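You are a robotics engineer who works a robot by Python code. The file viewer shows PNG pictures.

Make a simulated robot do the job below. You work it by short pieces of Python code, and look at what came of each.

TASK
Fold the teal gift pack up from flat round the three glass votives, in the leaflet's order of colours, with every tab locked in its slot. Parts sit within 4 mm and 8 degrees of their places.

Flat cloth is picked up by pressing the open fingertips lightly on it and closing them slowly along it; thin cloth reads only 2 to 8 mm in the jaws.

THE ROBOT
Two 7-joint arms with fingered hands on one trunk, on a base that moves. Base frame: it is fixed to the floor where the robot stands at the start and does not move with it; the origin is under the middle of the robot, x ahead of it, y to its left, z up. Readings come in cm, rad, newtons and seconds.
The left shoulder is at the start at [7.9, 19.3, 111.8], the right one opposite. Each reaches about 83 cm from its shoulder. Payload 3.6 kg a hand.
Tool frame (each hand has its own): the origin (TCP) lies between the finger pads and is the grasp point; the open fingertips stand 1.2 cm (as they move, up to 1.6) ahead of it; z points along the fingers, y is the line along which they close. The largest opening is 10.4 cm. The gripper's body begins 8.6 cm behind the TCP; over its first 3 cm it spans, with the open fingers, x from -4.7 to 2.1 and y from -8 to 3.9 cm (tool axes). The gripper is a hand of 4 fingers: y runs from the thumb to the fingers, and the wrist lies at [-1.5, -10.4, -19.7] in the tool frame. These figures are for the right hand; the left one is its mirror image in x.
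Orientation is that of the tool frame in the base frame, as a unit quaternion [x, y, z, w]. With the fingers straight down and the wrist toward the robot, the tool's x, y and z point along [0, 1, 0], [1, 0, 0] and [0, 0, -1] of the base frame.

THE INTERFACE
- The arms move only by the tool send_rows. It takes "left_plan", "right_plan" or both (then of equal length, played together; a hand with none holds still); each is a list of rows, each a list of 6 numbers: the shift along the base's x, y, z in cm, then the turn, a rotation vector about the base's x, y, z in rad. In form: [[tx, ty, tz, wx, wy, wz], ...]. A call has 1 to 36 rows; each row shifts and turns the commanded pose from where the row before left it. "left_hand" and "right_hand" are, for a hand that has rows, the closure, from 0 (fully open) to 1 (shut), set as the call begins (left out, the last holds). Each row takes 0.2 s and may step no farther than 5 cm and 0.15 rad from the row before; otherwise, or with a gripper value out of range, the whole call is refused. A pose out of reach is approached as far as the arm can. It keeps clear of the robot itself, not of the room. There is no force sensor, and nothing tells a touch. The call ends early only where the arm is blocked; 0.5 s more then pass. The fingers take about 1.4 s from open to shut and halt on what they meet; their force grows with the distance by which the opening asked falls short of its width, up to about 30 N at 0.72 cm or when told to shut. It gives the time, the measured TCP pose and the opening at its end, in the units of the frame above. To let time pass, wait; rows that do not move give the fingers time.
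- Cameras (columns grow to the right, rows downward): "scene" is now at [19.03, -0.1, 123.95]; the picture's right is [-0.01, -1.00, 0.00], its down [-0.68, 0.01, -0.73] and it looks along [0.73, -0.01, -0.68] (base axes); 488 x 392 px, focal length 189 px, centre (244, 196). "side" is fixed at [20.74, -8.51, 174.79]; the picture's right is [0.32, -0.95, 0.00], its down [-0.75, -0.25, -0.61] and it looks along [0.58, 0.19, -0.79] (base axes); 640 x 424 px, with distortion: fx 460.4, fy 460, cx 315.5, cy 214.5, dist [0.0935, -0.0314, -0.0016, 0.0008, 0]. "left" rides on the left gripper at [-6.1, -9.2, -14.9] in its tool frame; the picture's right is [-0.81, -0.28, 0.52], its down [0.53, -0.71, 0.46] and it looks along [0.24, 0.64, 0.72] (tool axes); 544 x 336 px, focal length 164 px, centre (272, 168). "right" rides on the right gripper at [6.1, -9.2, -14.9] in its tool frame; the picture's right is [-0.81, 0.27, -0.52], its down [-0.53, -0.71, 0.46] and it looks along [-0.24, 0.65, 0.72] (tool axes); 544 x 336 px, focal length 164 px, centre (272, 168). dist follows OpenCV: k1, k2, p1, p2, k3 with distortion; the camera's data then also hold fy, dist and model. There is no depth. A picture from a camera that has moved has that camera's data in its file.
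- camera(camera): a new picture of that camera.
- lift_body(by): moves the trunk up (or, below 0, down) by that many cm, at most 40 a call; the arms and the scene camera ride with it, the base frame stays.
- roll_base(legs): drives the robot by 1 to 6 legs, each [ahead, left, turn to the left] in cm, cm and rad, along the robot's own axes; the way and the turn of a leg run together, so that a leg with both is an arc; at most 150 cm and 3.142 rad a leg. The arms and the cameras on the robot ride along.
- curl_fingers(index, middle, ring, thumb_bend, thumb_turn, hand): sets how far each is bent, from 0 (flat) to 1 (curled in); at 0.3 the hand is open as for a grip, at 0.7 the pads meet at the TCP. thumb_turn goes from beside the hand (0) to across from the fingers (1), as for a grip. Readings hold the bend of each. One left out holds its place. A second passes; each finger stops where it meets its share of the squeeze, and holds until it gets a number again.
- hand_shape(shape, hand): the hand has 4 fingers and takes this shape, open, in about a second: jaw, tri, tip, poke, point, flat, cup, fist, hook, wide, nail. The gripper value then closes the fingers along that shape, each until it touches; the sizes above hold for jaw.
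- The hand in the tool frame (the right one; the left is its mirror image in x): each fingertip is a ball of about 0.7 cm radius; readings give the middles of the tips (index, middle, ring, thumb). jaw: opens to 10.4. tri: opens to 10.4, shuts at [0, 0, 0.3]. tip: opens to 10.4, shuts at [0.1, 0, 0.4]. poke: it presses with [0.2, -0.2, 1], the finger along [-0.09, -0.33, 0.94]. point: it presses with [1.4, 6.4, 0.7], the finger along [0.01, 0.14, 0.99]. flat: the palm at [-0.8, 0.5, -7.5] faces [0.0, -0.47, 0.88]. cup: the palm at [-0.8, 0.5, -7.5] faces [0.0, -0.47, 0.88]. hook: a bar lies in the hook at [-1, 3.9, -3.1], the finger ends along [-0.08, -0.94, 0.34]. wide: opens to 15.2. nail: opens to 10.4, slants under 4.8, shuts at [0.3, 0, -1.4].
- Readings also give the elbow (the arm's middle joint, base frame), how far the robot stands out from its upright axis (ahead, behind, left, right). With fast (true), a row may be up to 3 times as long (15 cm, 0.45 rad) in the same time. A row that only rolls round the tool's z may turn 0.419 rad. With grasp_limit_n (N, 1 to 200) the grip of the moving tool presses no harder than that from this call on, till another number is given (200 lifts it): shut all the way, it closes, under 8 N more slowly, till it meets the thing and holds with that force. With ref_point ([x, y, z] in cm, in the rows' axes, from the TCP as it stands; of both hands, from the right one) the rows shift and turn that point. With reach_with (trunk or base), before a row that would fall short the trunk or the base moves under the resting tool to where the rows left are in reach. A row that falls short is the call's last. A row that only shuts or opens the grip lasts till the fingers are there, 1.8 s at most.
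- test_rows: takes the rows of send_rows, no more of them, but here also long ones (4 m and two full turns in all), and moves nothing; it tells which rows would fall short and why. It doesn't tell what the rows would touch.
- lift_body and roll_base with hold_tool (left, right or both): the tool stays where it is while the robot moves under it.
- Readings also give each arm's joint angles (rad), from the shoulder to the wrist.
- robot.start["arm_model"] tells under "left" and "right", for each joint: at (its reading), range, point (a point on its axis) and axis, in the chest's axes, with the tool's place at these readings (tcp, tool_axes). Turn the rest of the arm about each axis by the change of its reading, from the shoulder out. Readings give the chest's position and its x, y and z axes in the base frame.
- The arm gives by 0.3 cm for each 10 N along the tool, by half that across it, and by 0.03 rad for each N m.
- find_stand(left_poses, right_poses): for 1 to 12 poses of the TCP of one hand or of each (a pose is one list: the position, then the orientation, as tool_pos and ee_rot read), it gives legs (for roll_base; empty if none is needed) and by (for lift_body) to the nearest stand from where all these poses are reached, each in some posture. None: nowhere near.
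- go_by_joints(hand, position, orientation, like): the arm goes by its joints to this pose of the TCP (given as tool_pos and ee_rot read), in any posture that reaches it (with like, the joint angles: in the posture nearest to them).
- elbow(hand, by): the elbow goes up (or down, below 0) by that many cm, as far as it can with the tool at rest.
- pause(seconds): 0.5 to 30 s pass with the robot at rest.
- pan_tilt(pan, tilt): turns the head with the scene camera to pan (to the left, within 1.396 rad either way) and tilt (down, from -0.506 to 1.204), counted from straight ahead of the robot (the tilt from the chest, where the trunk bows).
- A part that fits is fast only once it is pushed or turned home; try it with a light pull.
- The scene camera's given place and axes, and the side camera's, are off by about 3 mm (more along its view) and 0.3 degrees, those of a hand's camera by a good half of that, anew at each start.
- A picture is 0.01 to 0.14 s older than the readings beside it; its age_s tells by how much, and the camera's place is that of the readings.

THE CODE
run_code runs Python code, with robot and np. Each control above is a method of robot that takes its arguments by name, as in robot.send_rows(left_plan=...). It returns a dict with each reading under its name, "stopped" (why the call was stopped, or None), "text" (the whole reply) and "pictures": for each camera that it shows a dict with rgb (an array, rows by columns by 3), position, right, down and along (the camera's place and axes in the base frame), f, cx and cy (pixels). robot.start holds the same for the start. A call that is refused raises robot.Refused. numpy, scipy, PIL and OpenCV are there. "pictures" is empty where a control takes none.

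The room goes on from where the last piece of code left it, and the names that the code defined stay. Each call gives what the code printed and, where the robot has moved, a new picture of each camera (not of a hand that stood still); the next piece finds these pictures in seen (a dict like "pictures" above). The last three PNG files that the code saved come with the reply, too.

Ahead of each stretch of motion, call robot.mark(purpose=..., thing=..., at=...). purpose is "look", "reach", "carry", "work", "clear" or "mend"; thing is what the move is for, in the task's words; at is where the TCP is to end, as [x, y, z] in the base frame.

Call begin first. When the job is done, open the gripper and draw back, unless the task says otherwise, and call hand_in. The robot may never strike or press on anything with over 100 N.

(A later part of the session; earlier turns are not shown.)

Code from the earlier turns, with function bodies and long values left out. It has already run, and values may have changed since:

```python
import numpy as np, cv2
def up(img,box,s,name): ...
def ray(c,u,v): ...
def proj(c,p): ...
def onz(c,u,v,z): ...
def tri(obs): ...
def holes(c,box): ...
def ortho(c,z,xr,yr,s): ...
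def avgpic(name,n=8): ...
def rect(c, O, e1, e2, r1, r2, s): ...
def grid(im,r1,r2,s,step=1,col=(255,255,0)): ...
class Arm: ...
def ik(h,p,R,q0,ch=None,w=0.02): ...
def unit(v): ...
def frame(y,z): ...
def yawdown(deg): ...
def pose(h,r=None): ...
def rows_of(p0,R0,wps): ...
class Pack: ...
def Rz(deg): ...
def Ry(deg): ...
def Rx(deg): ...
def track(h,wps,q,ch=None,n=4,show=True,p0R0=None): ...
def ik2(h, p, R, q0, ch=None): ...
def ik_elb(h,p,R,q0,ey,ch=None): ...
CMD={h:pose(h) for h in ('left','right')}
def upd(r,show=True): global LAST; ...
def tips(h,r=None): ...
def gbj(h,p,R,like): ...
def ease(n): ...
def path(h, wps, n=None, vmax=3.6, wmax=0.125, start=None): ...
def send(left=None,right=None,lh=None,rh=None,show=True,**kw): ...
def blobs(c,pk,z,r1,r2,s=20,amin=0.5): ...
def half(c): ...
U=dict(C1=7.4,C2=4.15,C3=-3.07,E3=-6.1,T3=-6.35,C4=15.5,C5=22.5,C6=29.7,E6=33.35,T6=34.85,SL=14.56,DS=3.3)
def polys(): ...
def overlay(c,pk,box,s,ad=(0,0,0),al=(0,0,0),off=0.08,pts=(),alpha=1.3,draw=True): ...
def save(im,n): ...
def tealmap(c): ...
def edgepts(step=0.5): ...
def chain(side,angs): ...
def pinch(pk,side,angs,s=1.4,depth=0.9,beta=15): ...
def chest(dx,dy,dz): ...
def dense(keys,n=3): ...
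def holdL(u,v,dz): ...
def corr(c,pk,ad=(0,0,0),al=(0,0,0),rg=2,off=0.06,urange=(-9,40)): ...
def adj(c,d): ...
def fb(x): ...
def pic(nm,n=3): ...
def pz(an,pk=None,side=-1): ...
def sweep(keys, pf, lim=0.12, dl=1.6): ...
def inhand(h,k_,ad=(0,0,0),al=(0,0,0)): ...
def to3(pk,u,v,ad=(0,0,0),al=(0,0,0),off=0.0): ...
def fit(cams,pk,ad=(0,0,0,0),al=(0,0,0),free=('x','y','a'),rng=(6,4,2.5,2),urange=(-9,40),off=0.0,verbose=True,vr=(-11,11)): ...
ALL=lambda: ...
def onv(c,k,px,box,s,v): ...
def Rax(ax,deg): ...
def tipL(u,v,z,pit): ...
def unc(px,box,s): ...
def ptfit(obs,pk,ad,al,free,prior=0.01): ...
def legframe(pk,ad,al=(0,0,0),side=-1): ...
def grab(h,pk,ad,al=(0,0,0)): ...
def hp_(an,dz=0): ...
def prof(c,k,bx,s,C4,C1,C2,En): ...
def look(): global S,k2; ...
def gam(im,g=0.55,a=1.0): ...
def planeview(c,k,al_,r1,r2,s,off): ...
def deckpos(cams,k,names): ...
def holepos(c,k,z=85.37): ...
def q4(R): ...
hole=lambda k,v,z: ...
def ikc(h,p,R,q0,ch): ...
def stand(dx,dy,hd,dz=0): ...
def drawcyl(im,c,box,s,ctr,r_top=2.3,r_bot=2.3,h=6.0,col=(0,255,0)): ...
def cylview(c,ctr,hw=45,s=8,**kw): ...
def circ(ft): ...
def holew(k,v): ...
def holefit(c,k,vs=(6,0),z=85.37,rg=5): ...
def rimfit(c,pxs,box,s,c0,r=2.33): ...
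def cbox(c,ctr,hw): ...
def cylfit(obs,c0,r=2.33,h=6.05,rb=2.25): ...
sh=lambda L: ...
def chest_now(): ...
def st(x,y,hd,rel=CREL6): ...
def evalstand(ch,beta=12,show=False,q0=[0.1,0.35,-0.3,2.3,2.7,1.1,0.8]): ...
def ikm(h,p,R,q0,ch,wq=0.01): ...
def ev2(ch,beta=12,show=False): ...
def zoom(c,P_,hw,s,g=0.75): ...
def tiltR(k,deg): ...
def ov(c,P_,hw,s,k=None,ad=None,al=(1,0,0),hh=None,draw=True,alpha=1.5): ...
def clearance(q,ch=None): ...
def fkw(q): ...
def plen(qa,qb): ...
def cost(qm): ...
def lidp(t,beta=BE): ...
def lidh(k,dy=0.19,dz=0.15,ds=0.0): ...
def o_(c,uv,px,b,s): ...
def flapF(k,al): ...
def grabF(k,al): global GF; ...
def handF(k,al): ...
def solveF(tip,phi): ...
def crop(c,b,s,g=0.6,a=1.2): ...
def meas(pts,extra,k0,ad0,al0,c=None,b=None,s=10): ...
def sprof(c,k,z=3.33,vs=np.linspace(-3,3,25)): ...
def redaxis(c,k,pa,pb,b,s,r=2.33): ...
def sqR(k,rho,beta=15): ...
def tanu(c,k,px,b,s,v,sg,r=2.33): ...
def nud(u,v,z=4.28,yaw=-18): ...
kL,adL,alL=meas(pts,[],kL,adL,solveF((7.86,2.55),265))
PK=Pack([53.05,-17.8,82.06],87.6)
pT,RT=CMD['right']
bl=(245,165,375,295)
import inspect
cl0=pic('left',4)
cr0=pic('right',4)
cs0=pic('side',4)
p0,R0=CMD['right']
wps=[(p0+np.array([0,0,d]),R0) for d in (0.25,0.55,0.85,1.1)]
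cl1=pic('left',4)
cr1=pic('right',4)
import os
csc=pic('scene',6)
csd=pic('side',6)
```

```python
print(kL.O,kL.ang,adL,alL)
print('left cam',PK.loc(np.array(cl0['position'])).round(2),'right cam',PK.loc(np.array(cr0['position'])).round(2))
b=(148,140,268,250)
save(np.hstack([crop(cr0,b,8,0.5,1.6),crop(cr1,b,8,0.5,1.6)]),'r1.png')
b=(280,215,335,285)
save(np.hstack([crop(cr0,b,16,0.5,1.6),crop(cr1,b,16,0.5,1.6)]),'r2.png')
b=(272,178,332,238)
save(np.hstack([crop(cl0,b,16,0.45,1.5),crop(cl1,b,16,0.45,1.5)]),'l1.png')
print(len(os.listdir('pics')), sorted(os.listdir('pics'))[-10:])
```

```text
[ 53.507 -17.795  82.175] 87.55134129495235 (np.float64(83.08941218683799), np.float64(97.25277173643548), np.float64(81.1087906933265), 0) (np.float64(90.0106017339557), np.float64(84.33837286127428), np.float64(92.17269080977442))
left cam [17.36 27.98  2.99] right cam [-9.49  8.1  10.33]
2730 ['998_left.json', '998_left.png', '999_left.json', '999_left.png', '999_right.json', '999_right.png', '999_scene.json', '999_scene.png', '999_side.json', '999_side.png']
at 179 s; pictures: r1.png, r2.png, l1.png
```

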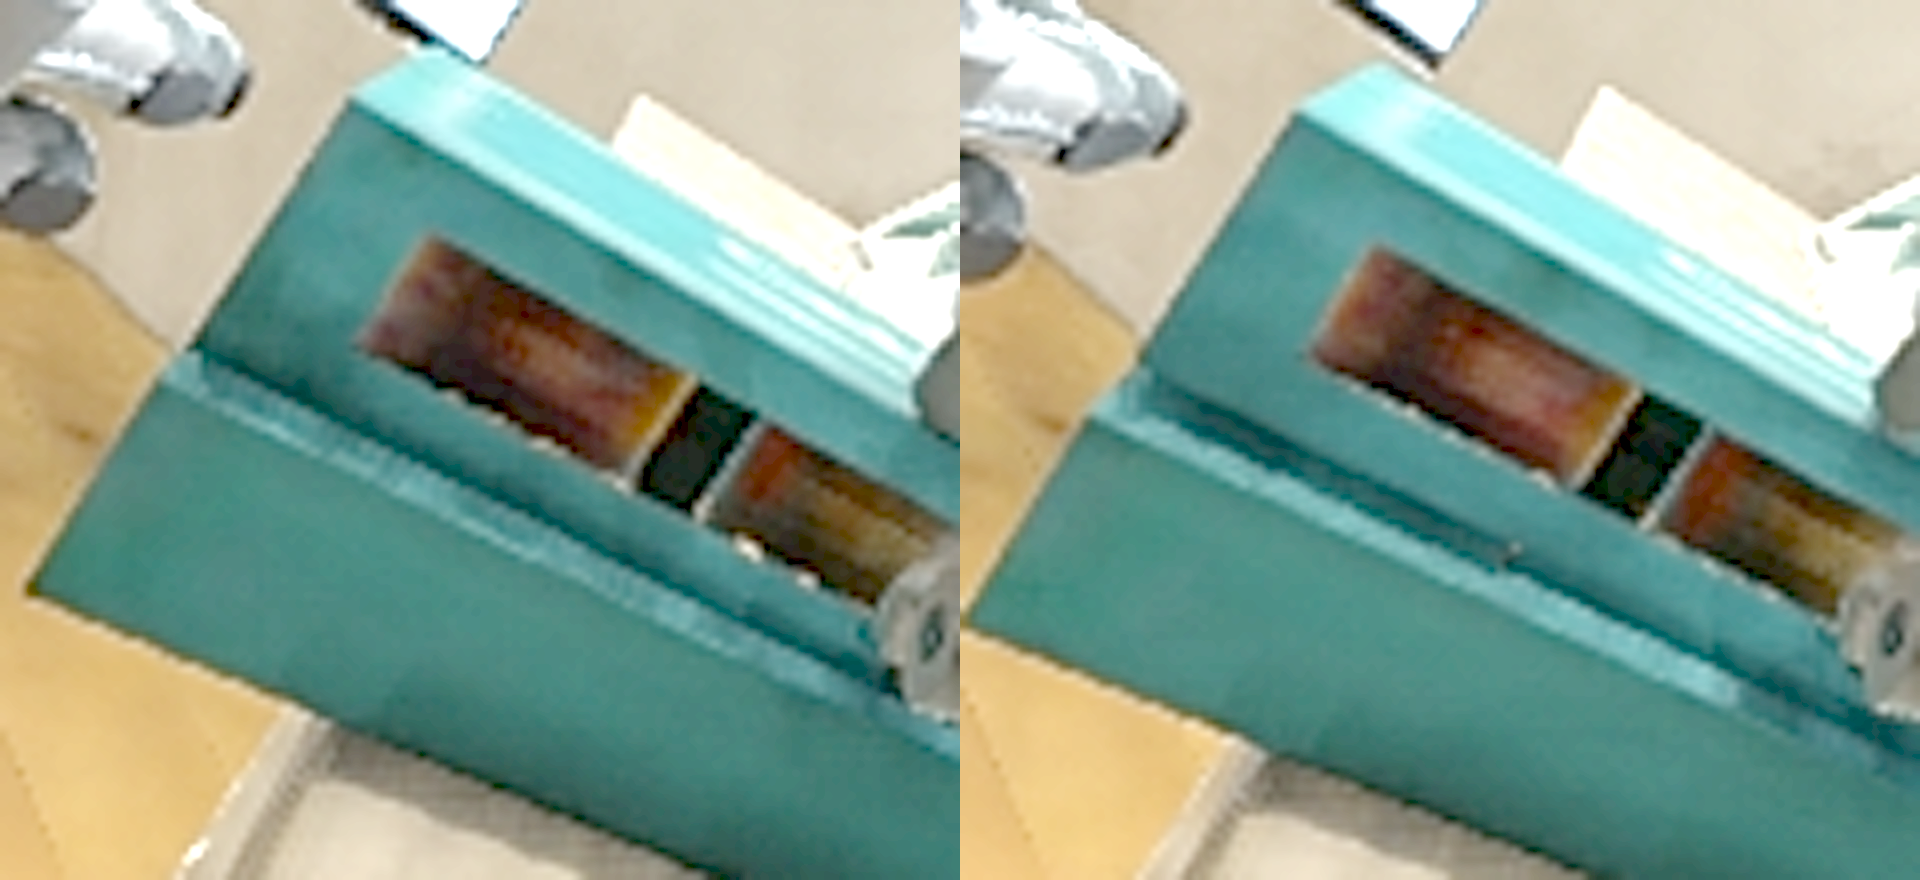

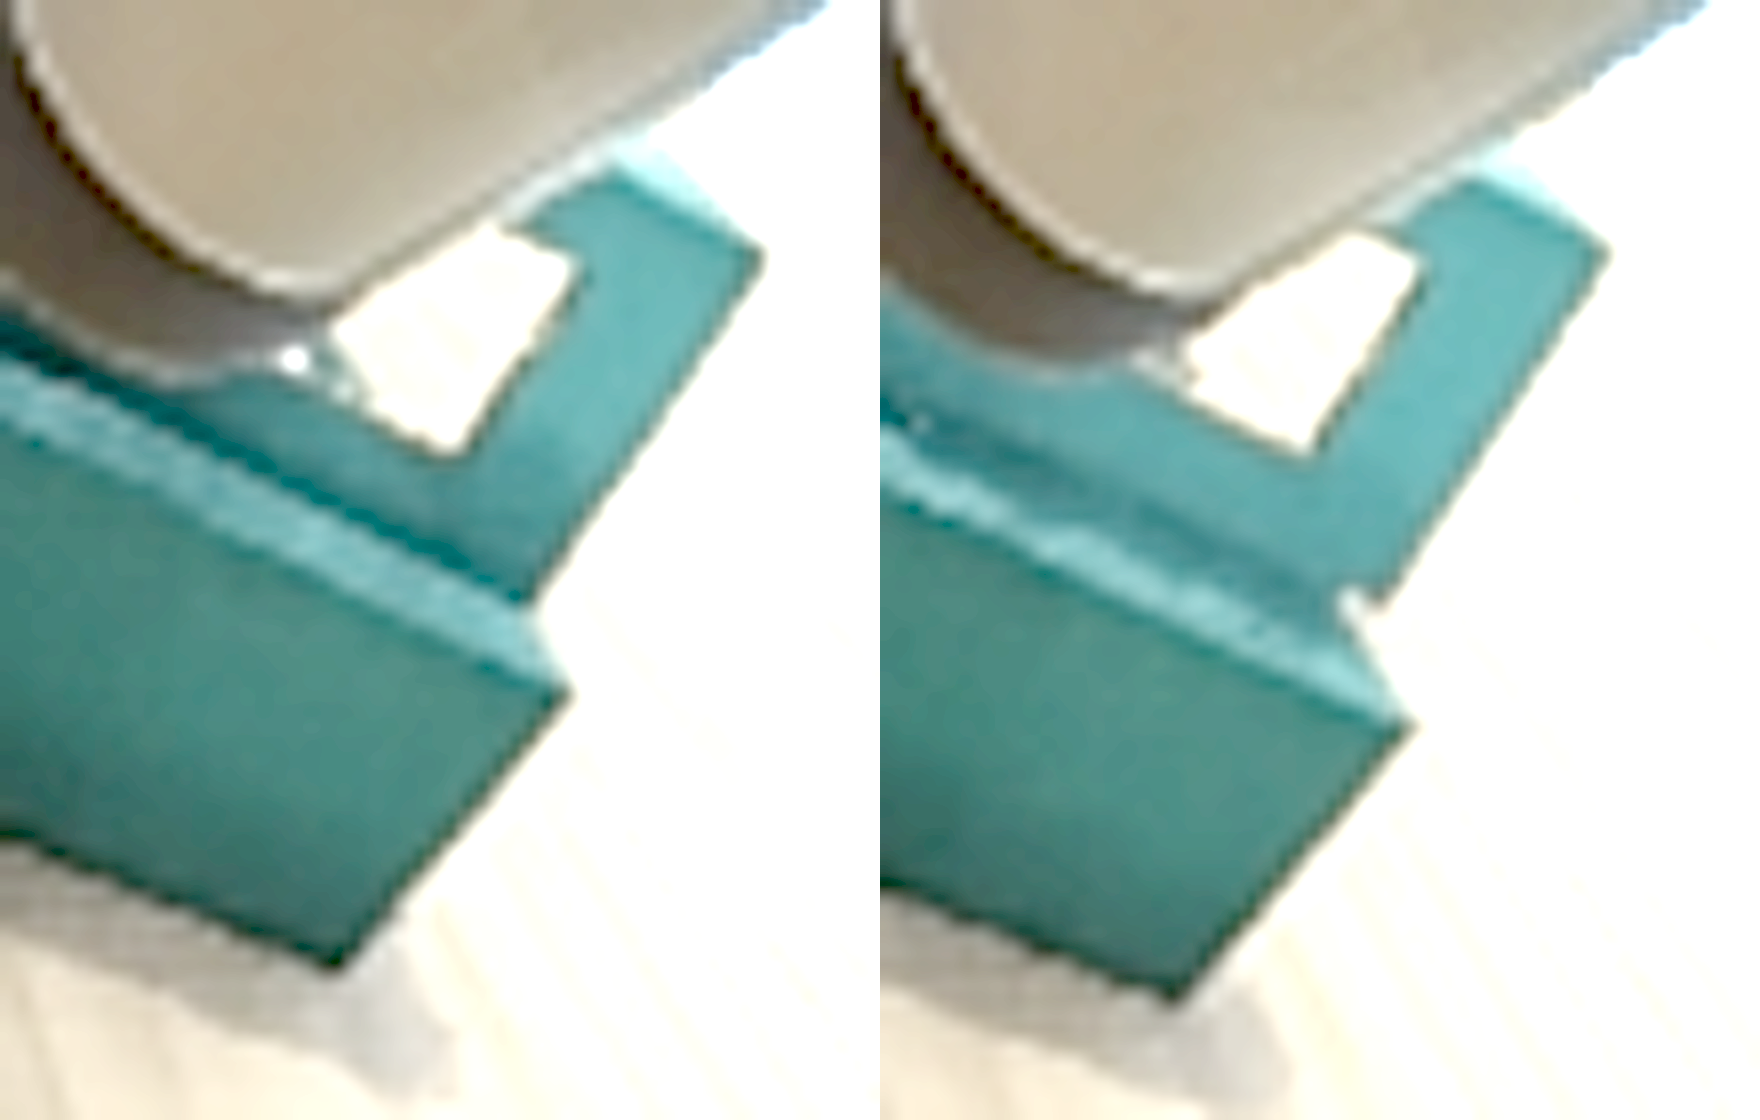

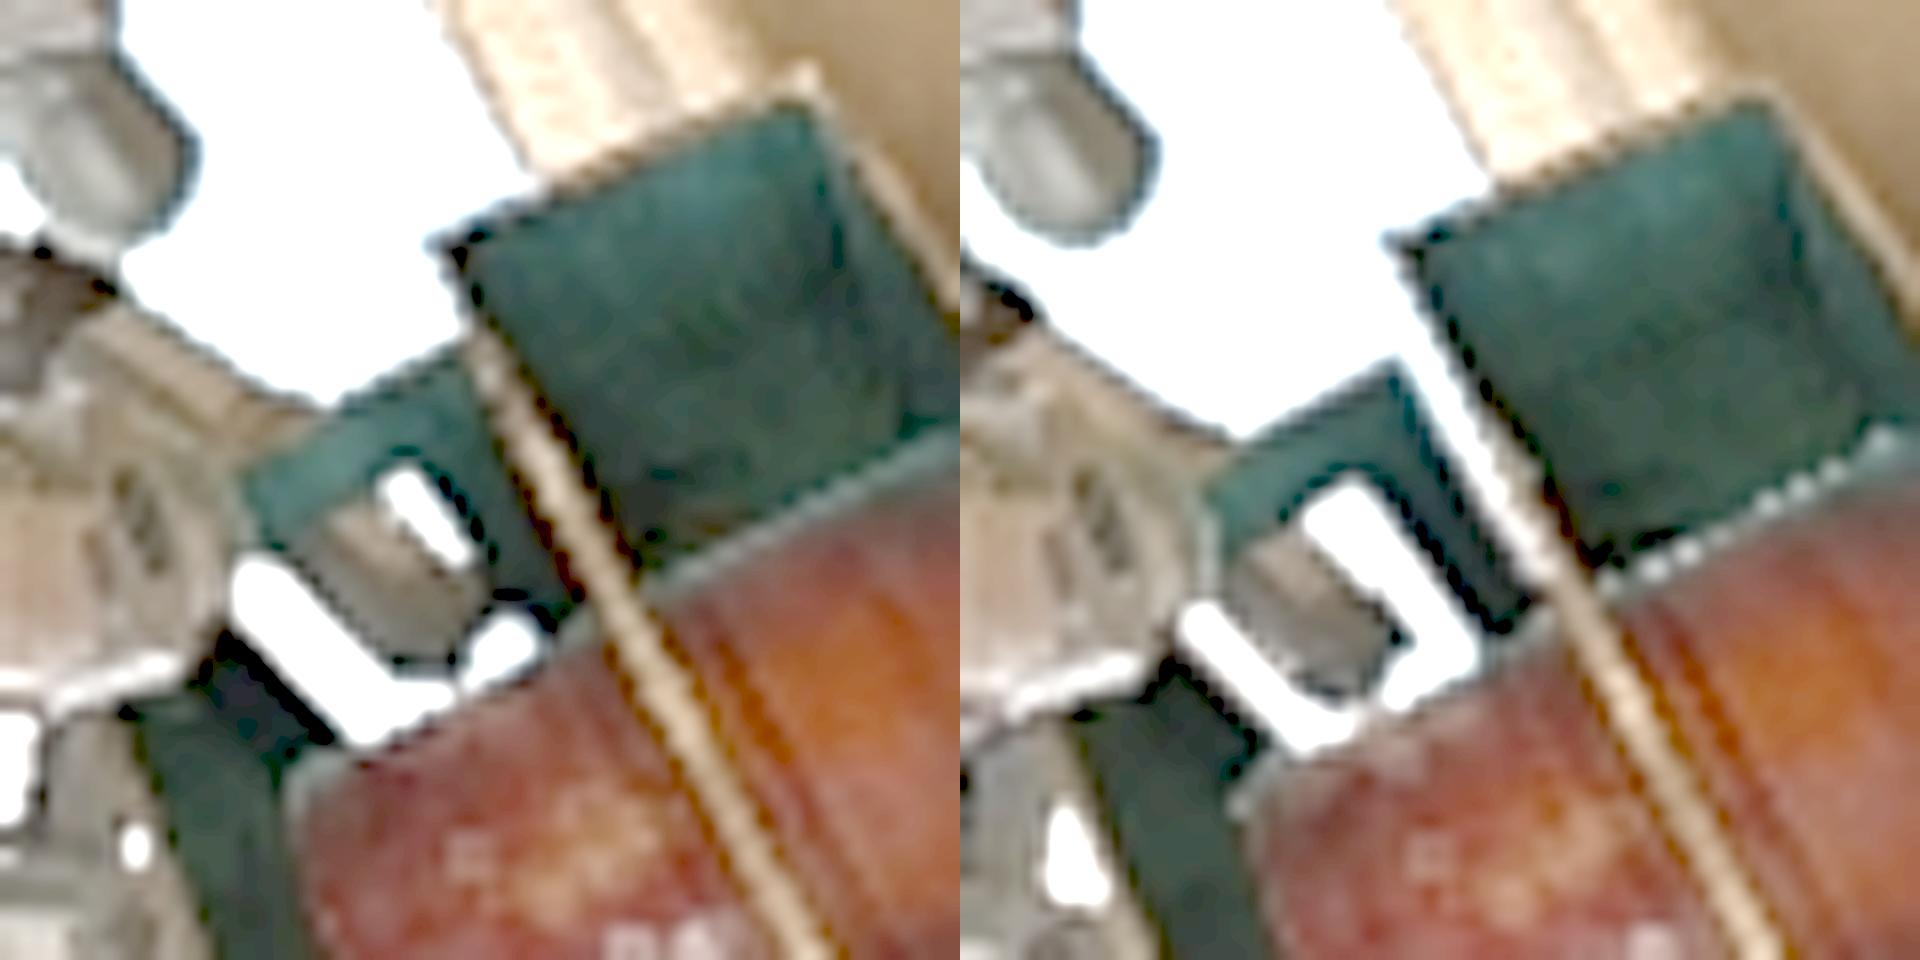

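```python
p0,R0=CMD['right']
d=0.3*PK.u+np.array([0,0,0.42])
robot.mark(purpose='clear',thing='lid of the gift pack',at=[float(x) for x in p0+d])
wps=[(p0+d*s,R0) for s in (0.5,1.0)]
print(robot.test_rows(right_plan=rows_of(*CMD['right'],wps))['text'][:30])
r=send(right=wps)
cl2=pic('left',4); cr2=pic('right',4)
b=(272,178,332,238)
save(np.hstack([crop(cl1,b,16,0.45,1.5),crop(cl2,b,16,0.45,1.5)]),'l1.png')
save(np.vstack([crop(cr1,(140,120,340,290),5),crop(cr2,(140,120,340,290),5)]),'r1.png')
print([PK.loc(t).round(2) for t in tips('right')])
```

```text
every row is in reach
right fi
left [41.25 -9.56 87.98] err [ 0.22  0.02 -0.01] [-0.002  0.     0.   ] w 1.12 q [1.442, 0.428, -2.007, 2.192, 2.428, 1.346, -2.96]
right [ 53.32 -10.47  89.71] err [0.12 0.2  0.16] [-0.002  0.001 -0.005] w 1.84 q [1.03, 0.353, -0.25, 1.236, 1.857, -1.442, -1.401]
[array([8.8 , 0.73, 8.53]), array([ 8.62, -1.06,  8.54]), array([ 2.68, -2.05, 11.05]), array([6.35, 0.16, 6.2 ])]
at 179 s; pictures: scene, right, side, l1.png, r1.png
```

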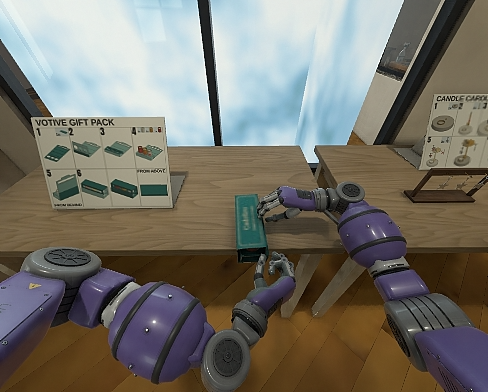

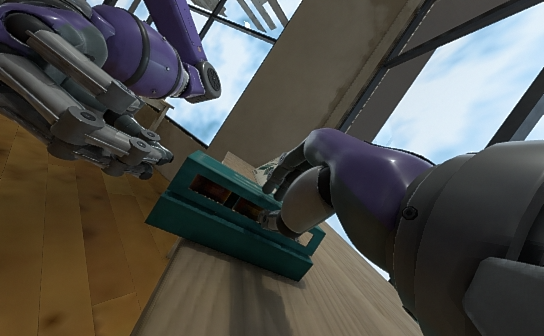

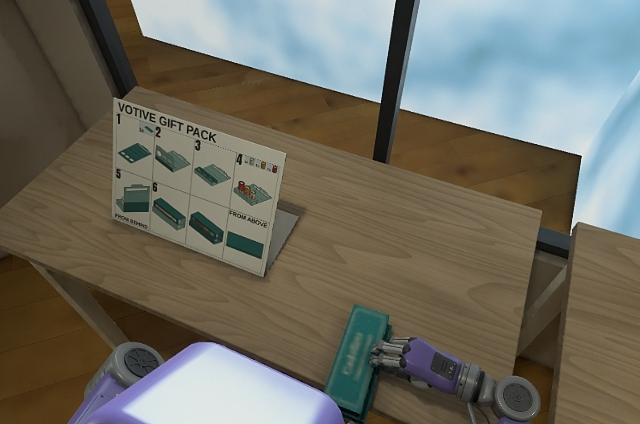

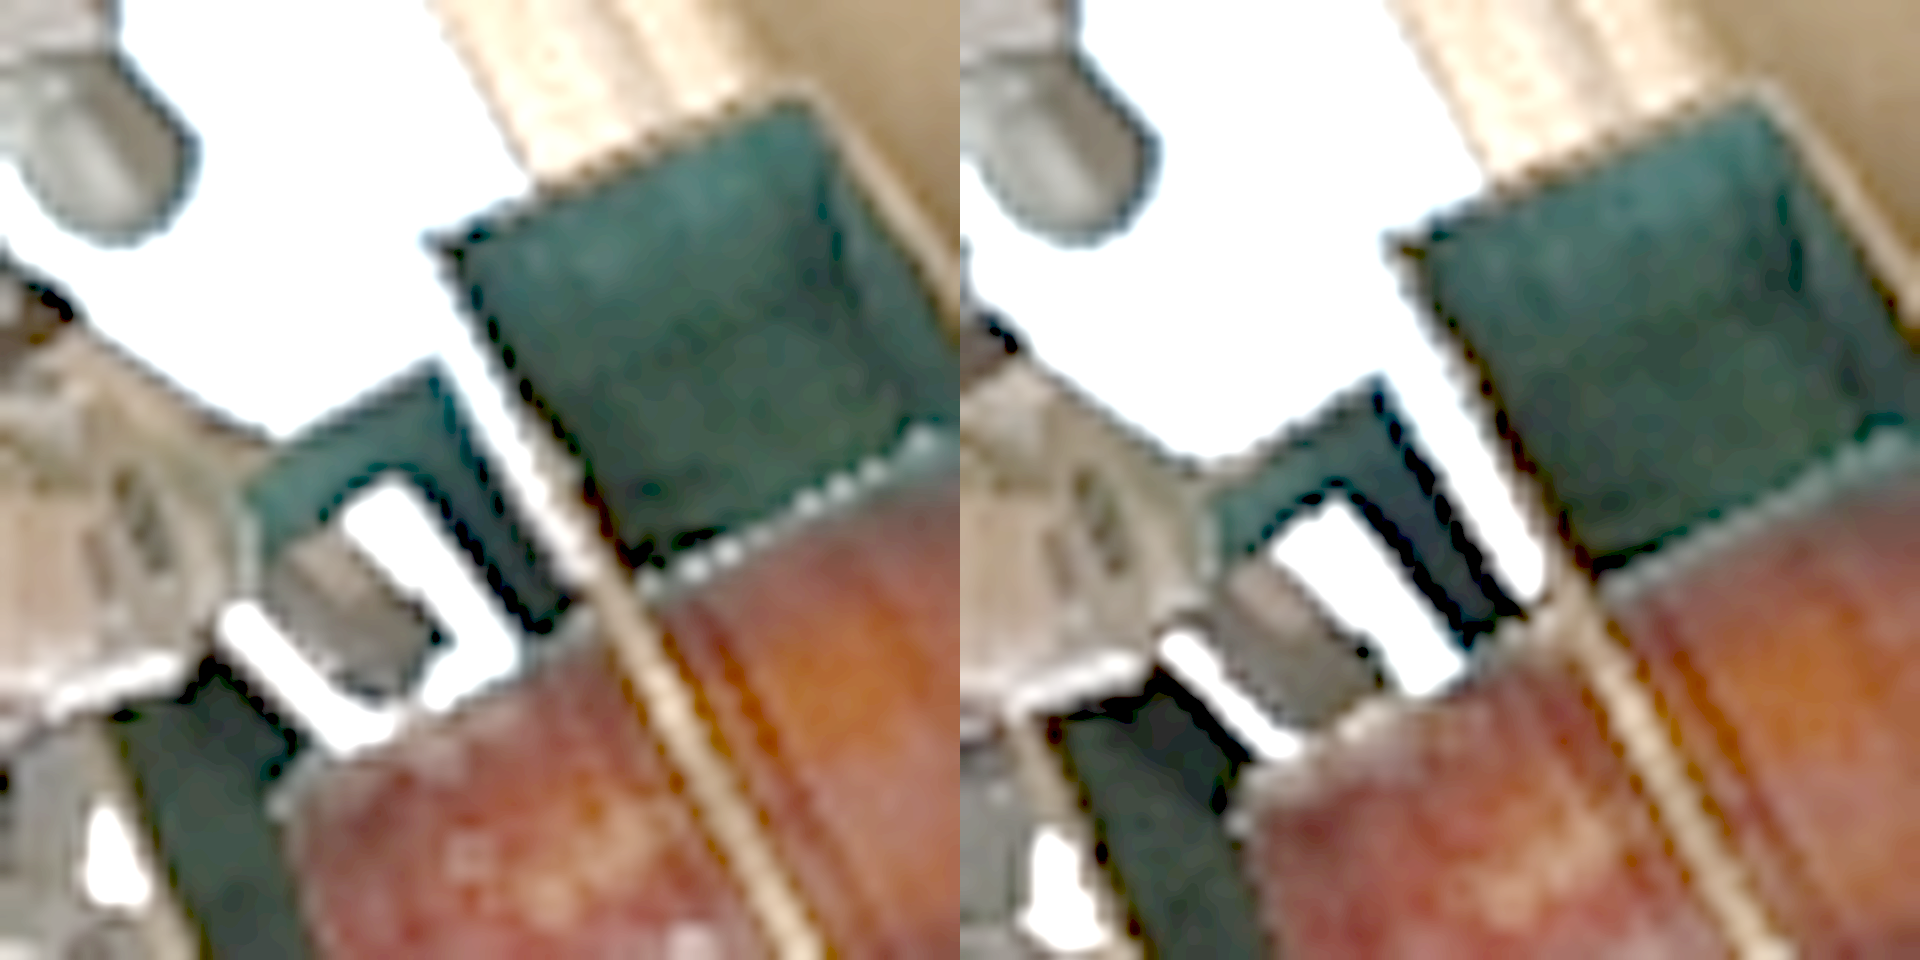

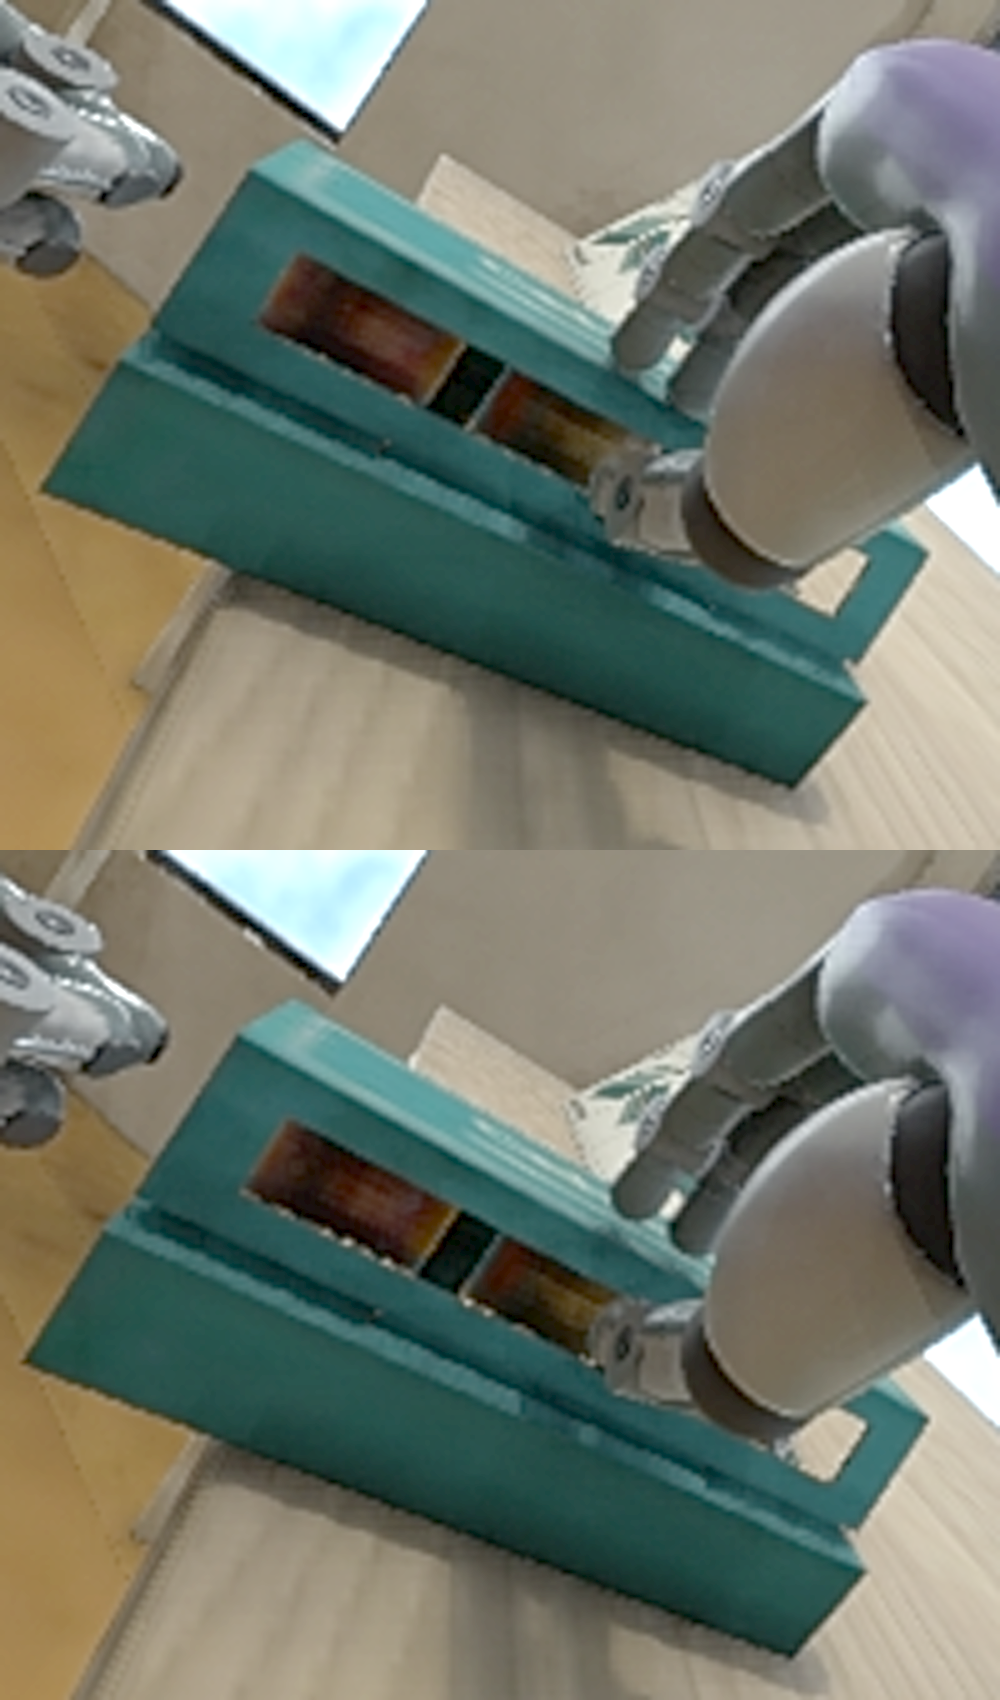

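```python
r=robot.pause(seconds=3); upd(r,False)
cl3=pic('left',4); cr3=pic('right',4)
b=(272,178,332,238)
save(np.hstack([crop(cl2,b,16,0.45,1.5),crop(cl3,b,16,0.45,1.5)]),'l1.png')
b=(180,170,300,260)
save(np.vstack([crop(cr2,b,11,0.5,1.6),crop(cr3,b,11,0.5,1.6)]),'r1.png')
print([PK.loc(t).round(2) for t in tips('right')])
```

```text
[array([8.8 , 0.74, 8.52]), array([ 8.62, -1.05,  8.53]), array([ 2.68, -2.04, 11.02]), array([6.36, 0.17, 6.19])]
at 182 s; pictures: scene, side, l1.png, r1.png
```

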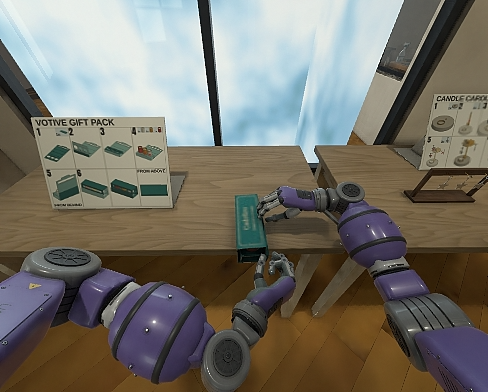

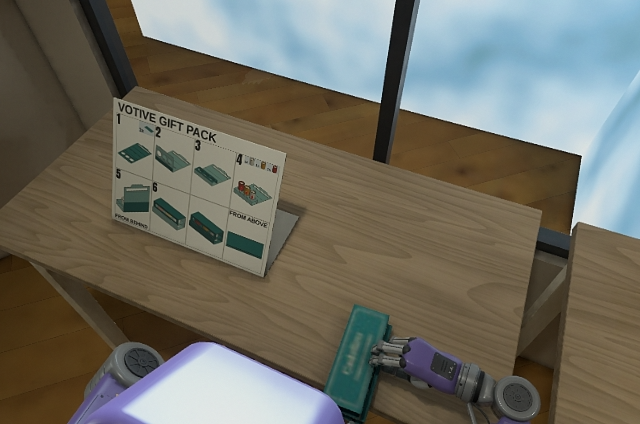

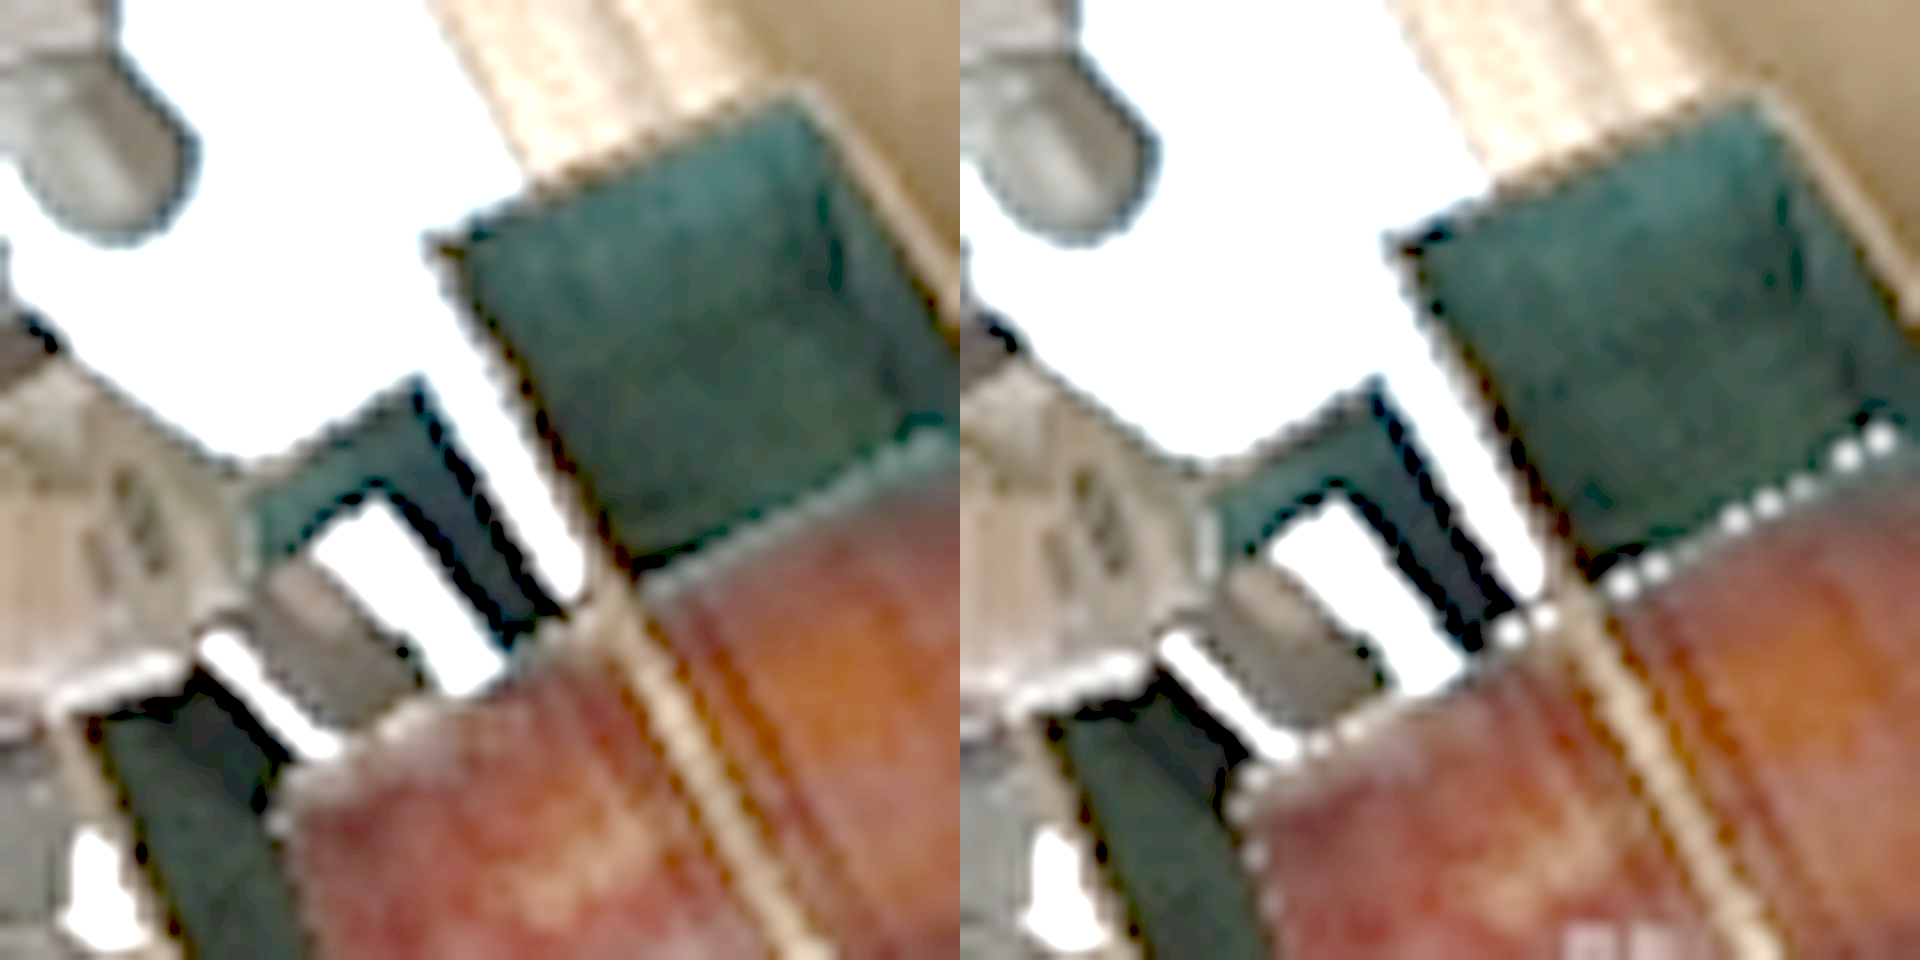

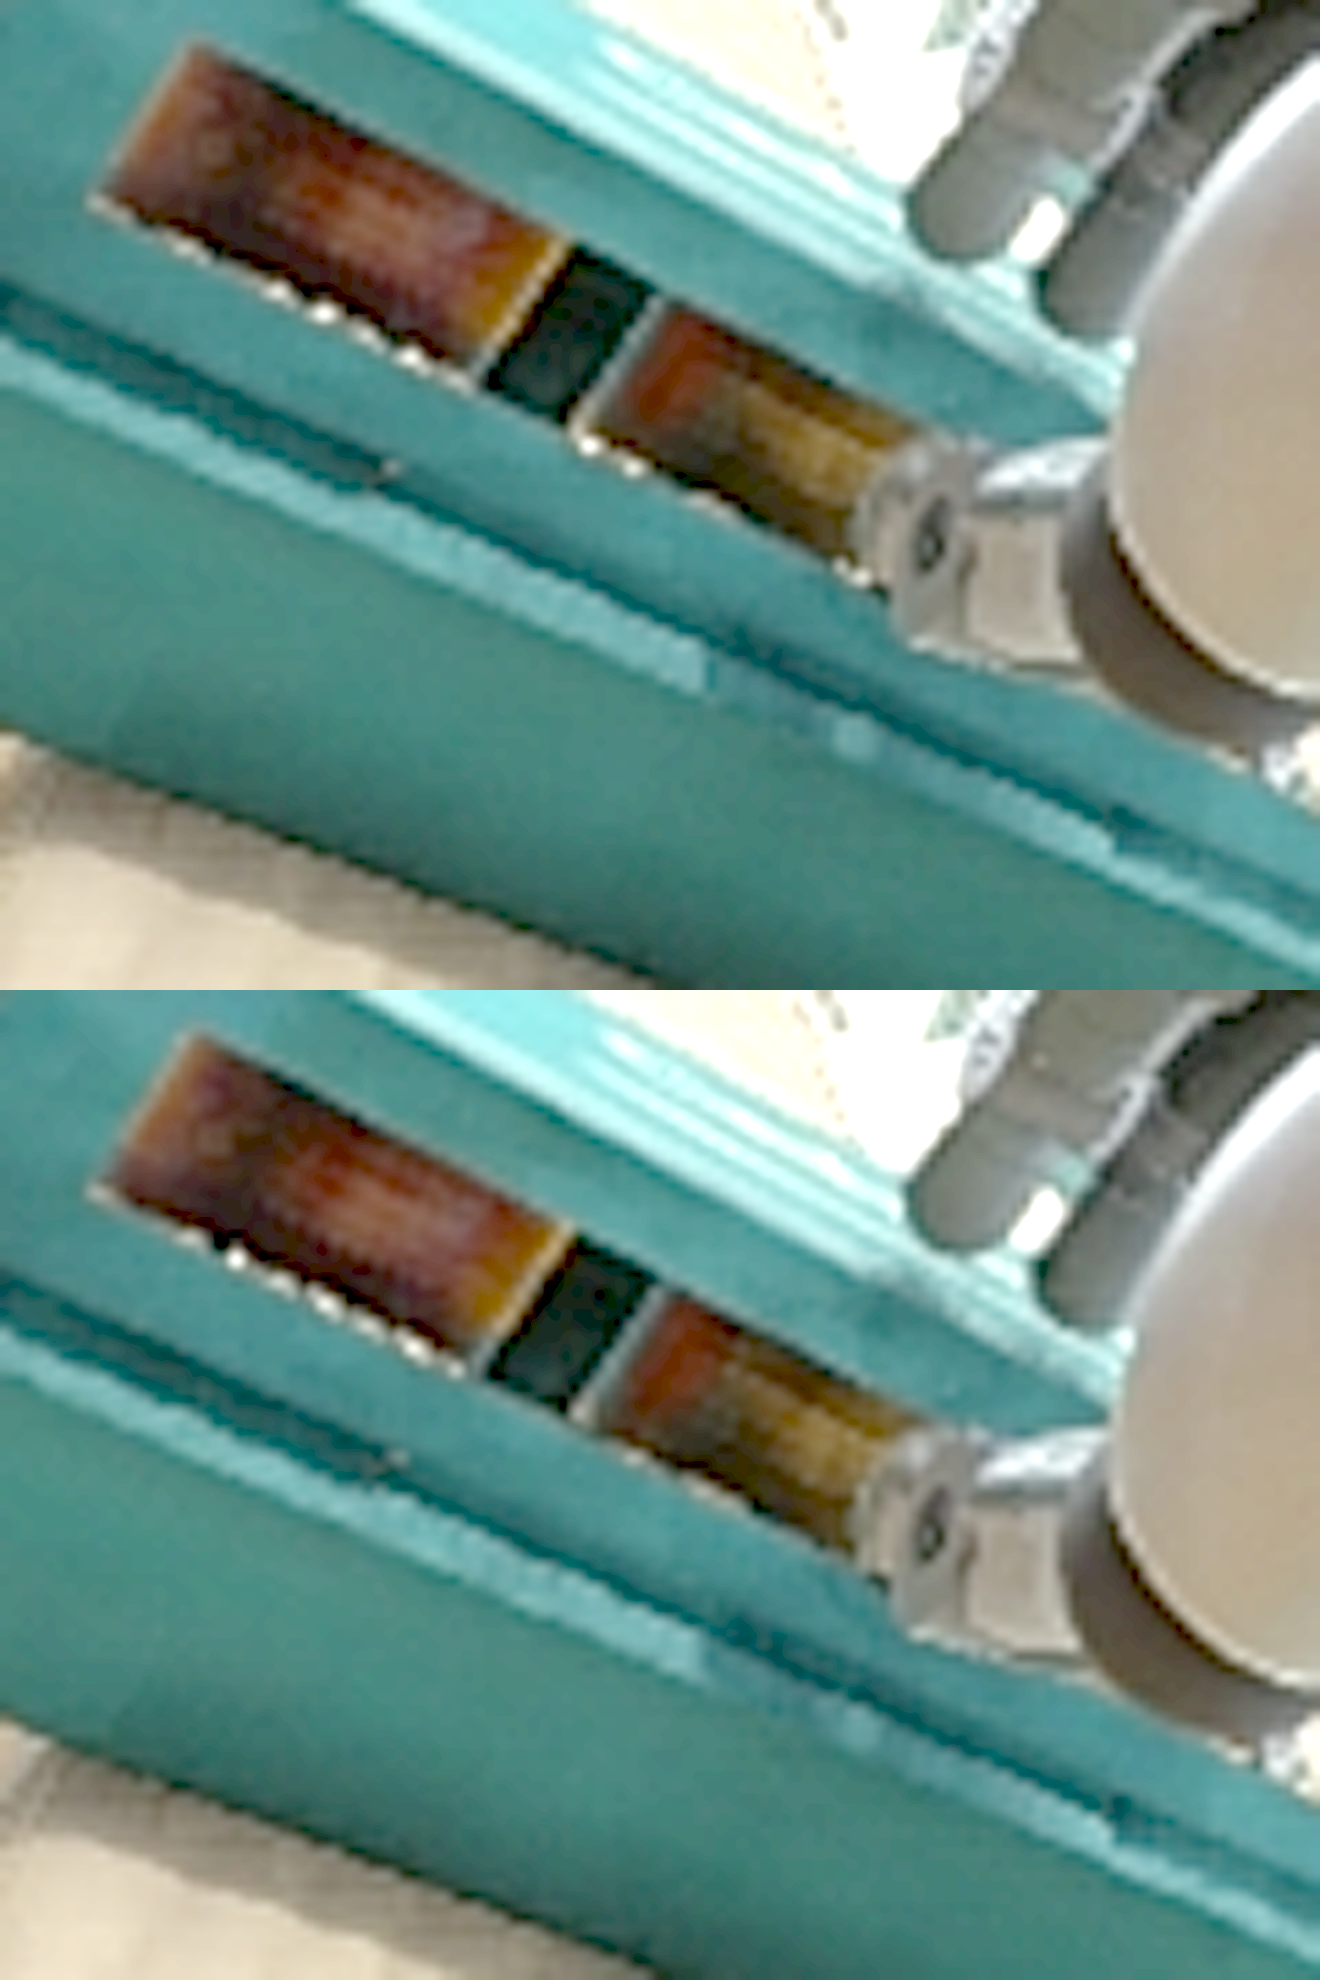

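```python
save(crop(cl3,bl,14,0.45,1.3),'l3.png')
save(crop(cl0,bl,14,0.45,1.3),'l0.png')
```

```text
at 182 s; pictures: l3.png, l0.png
```

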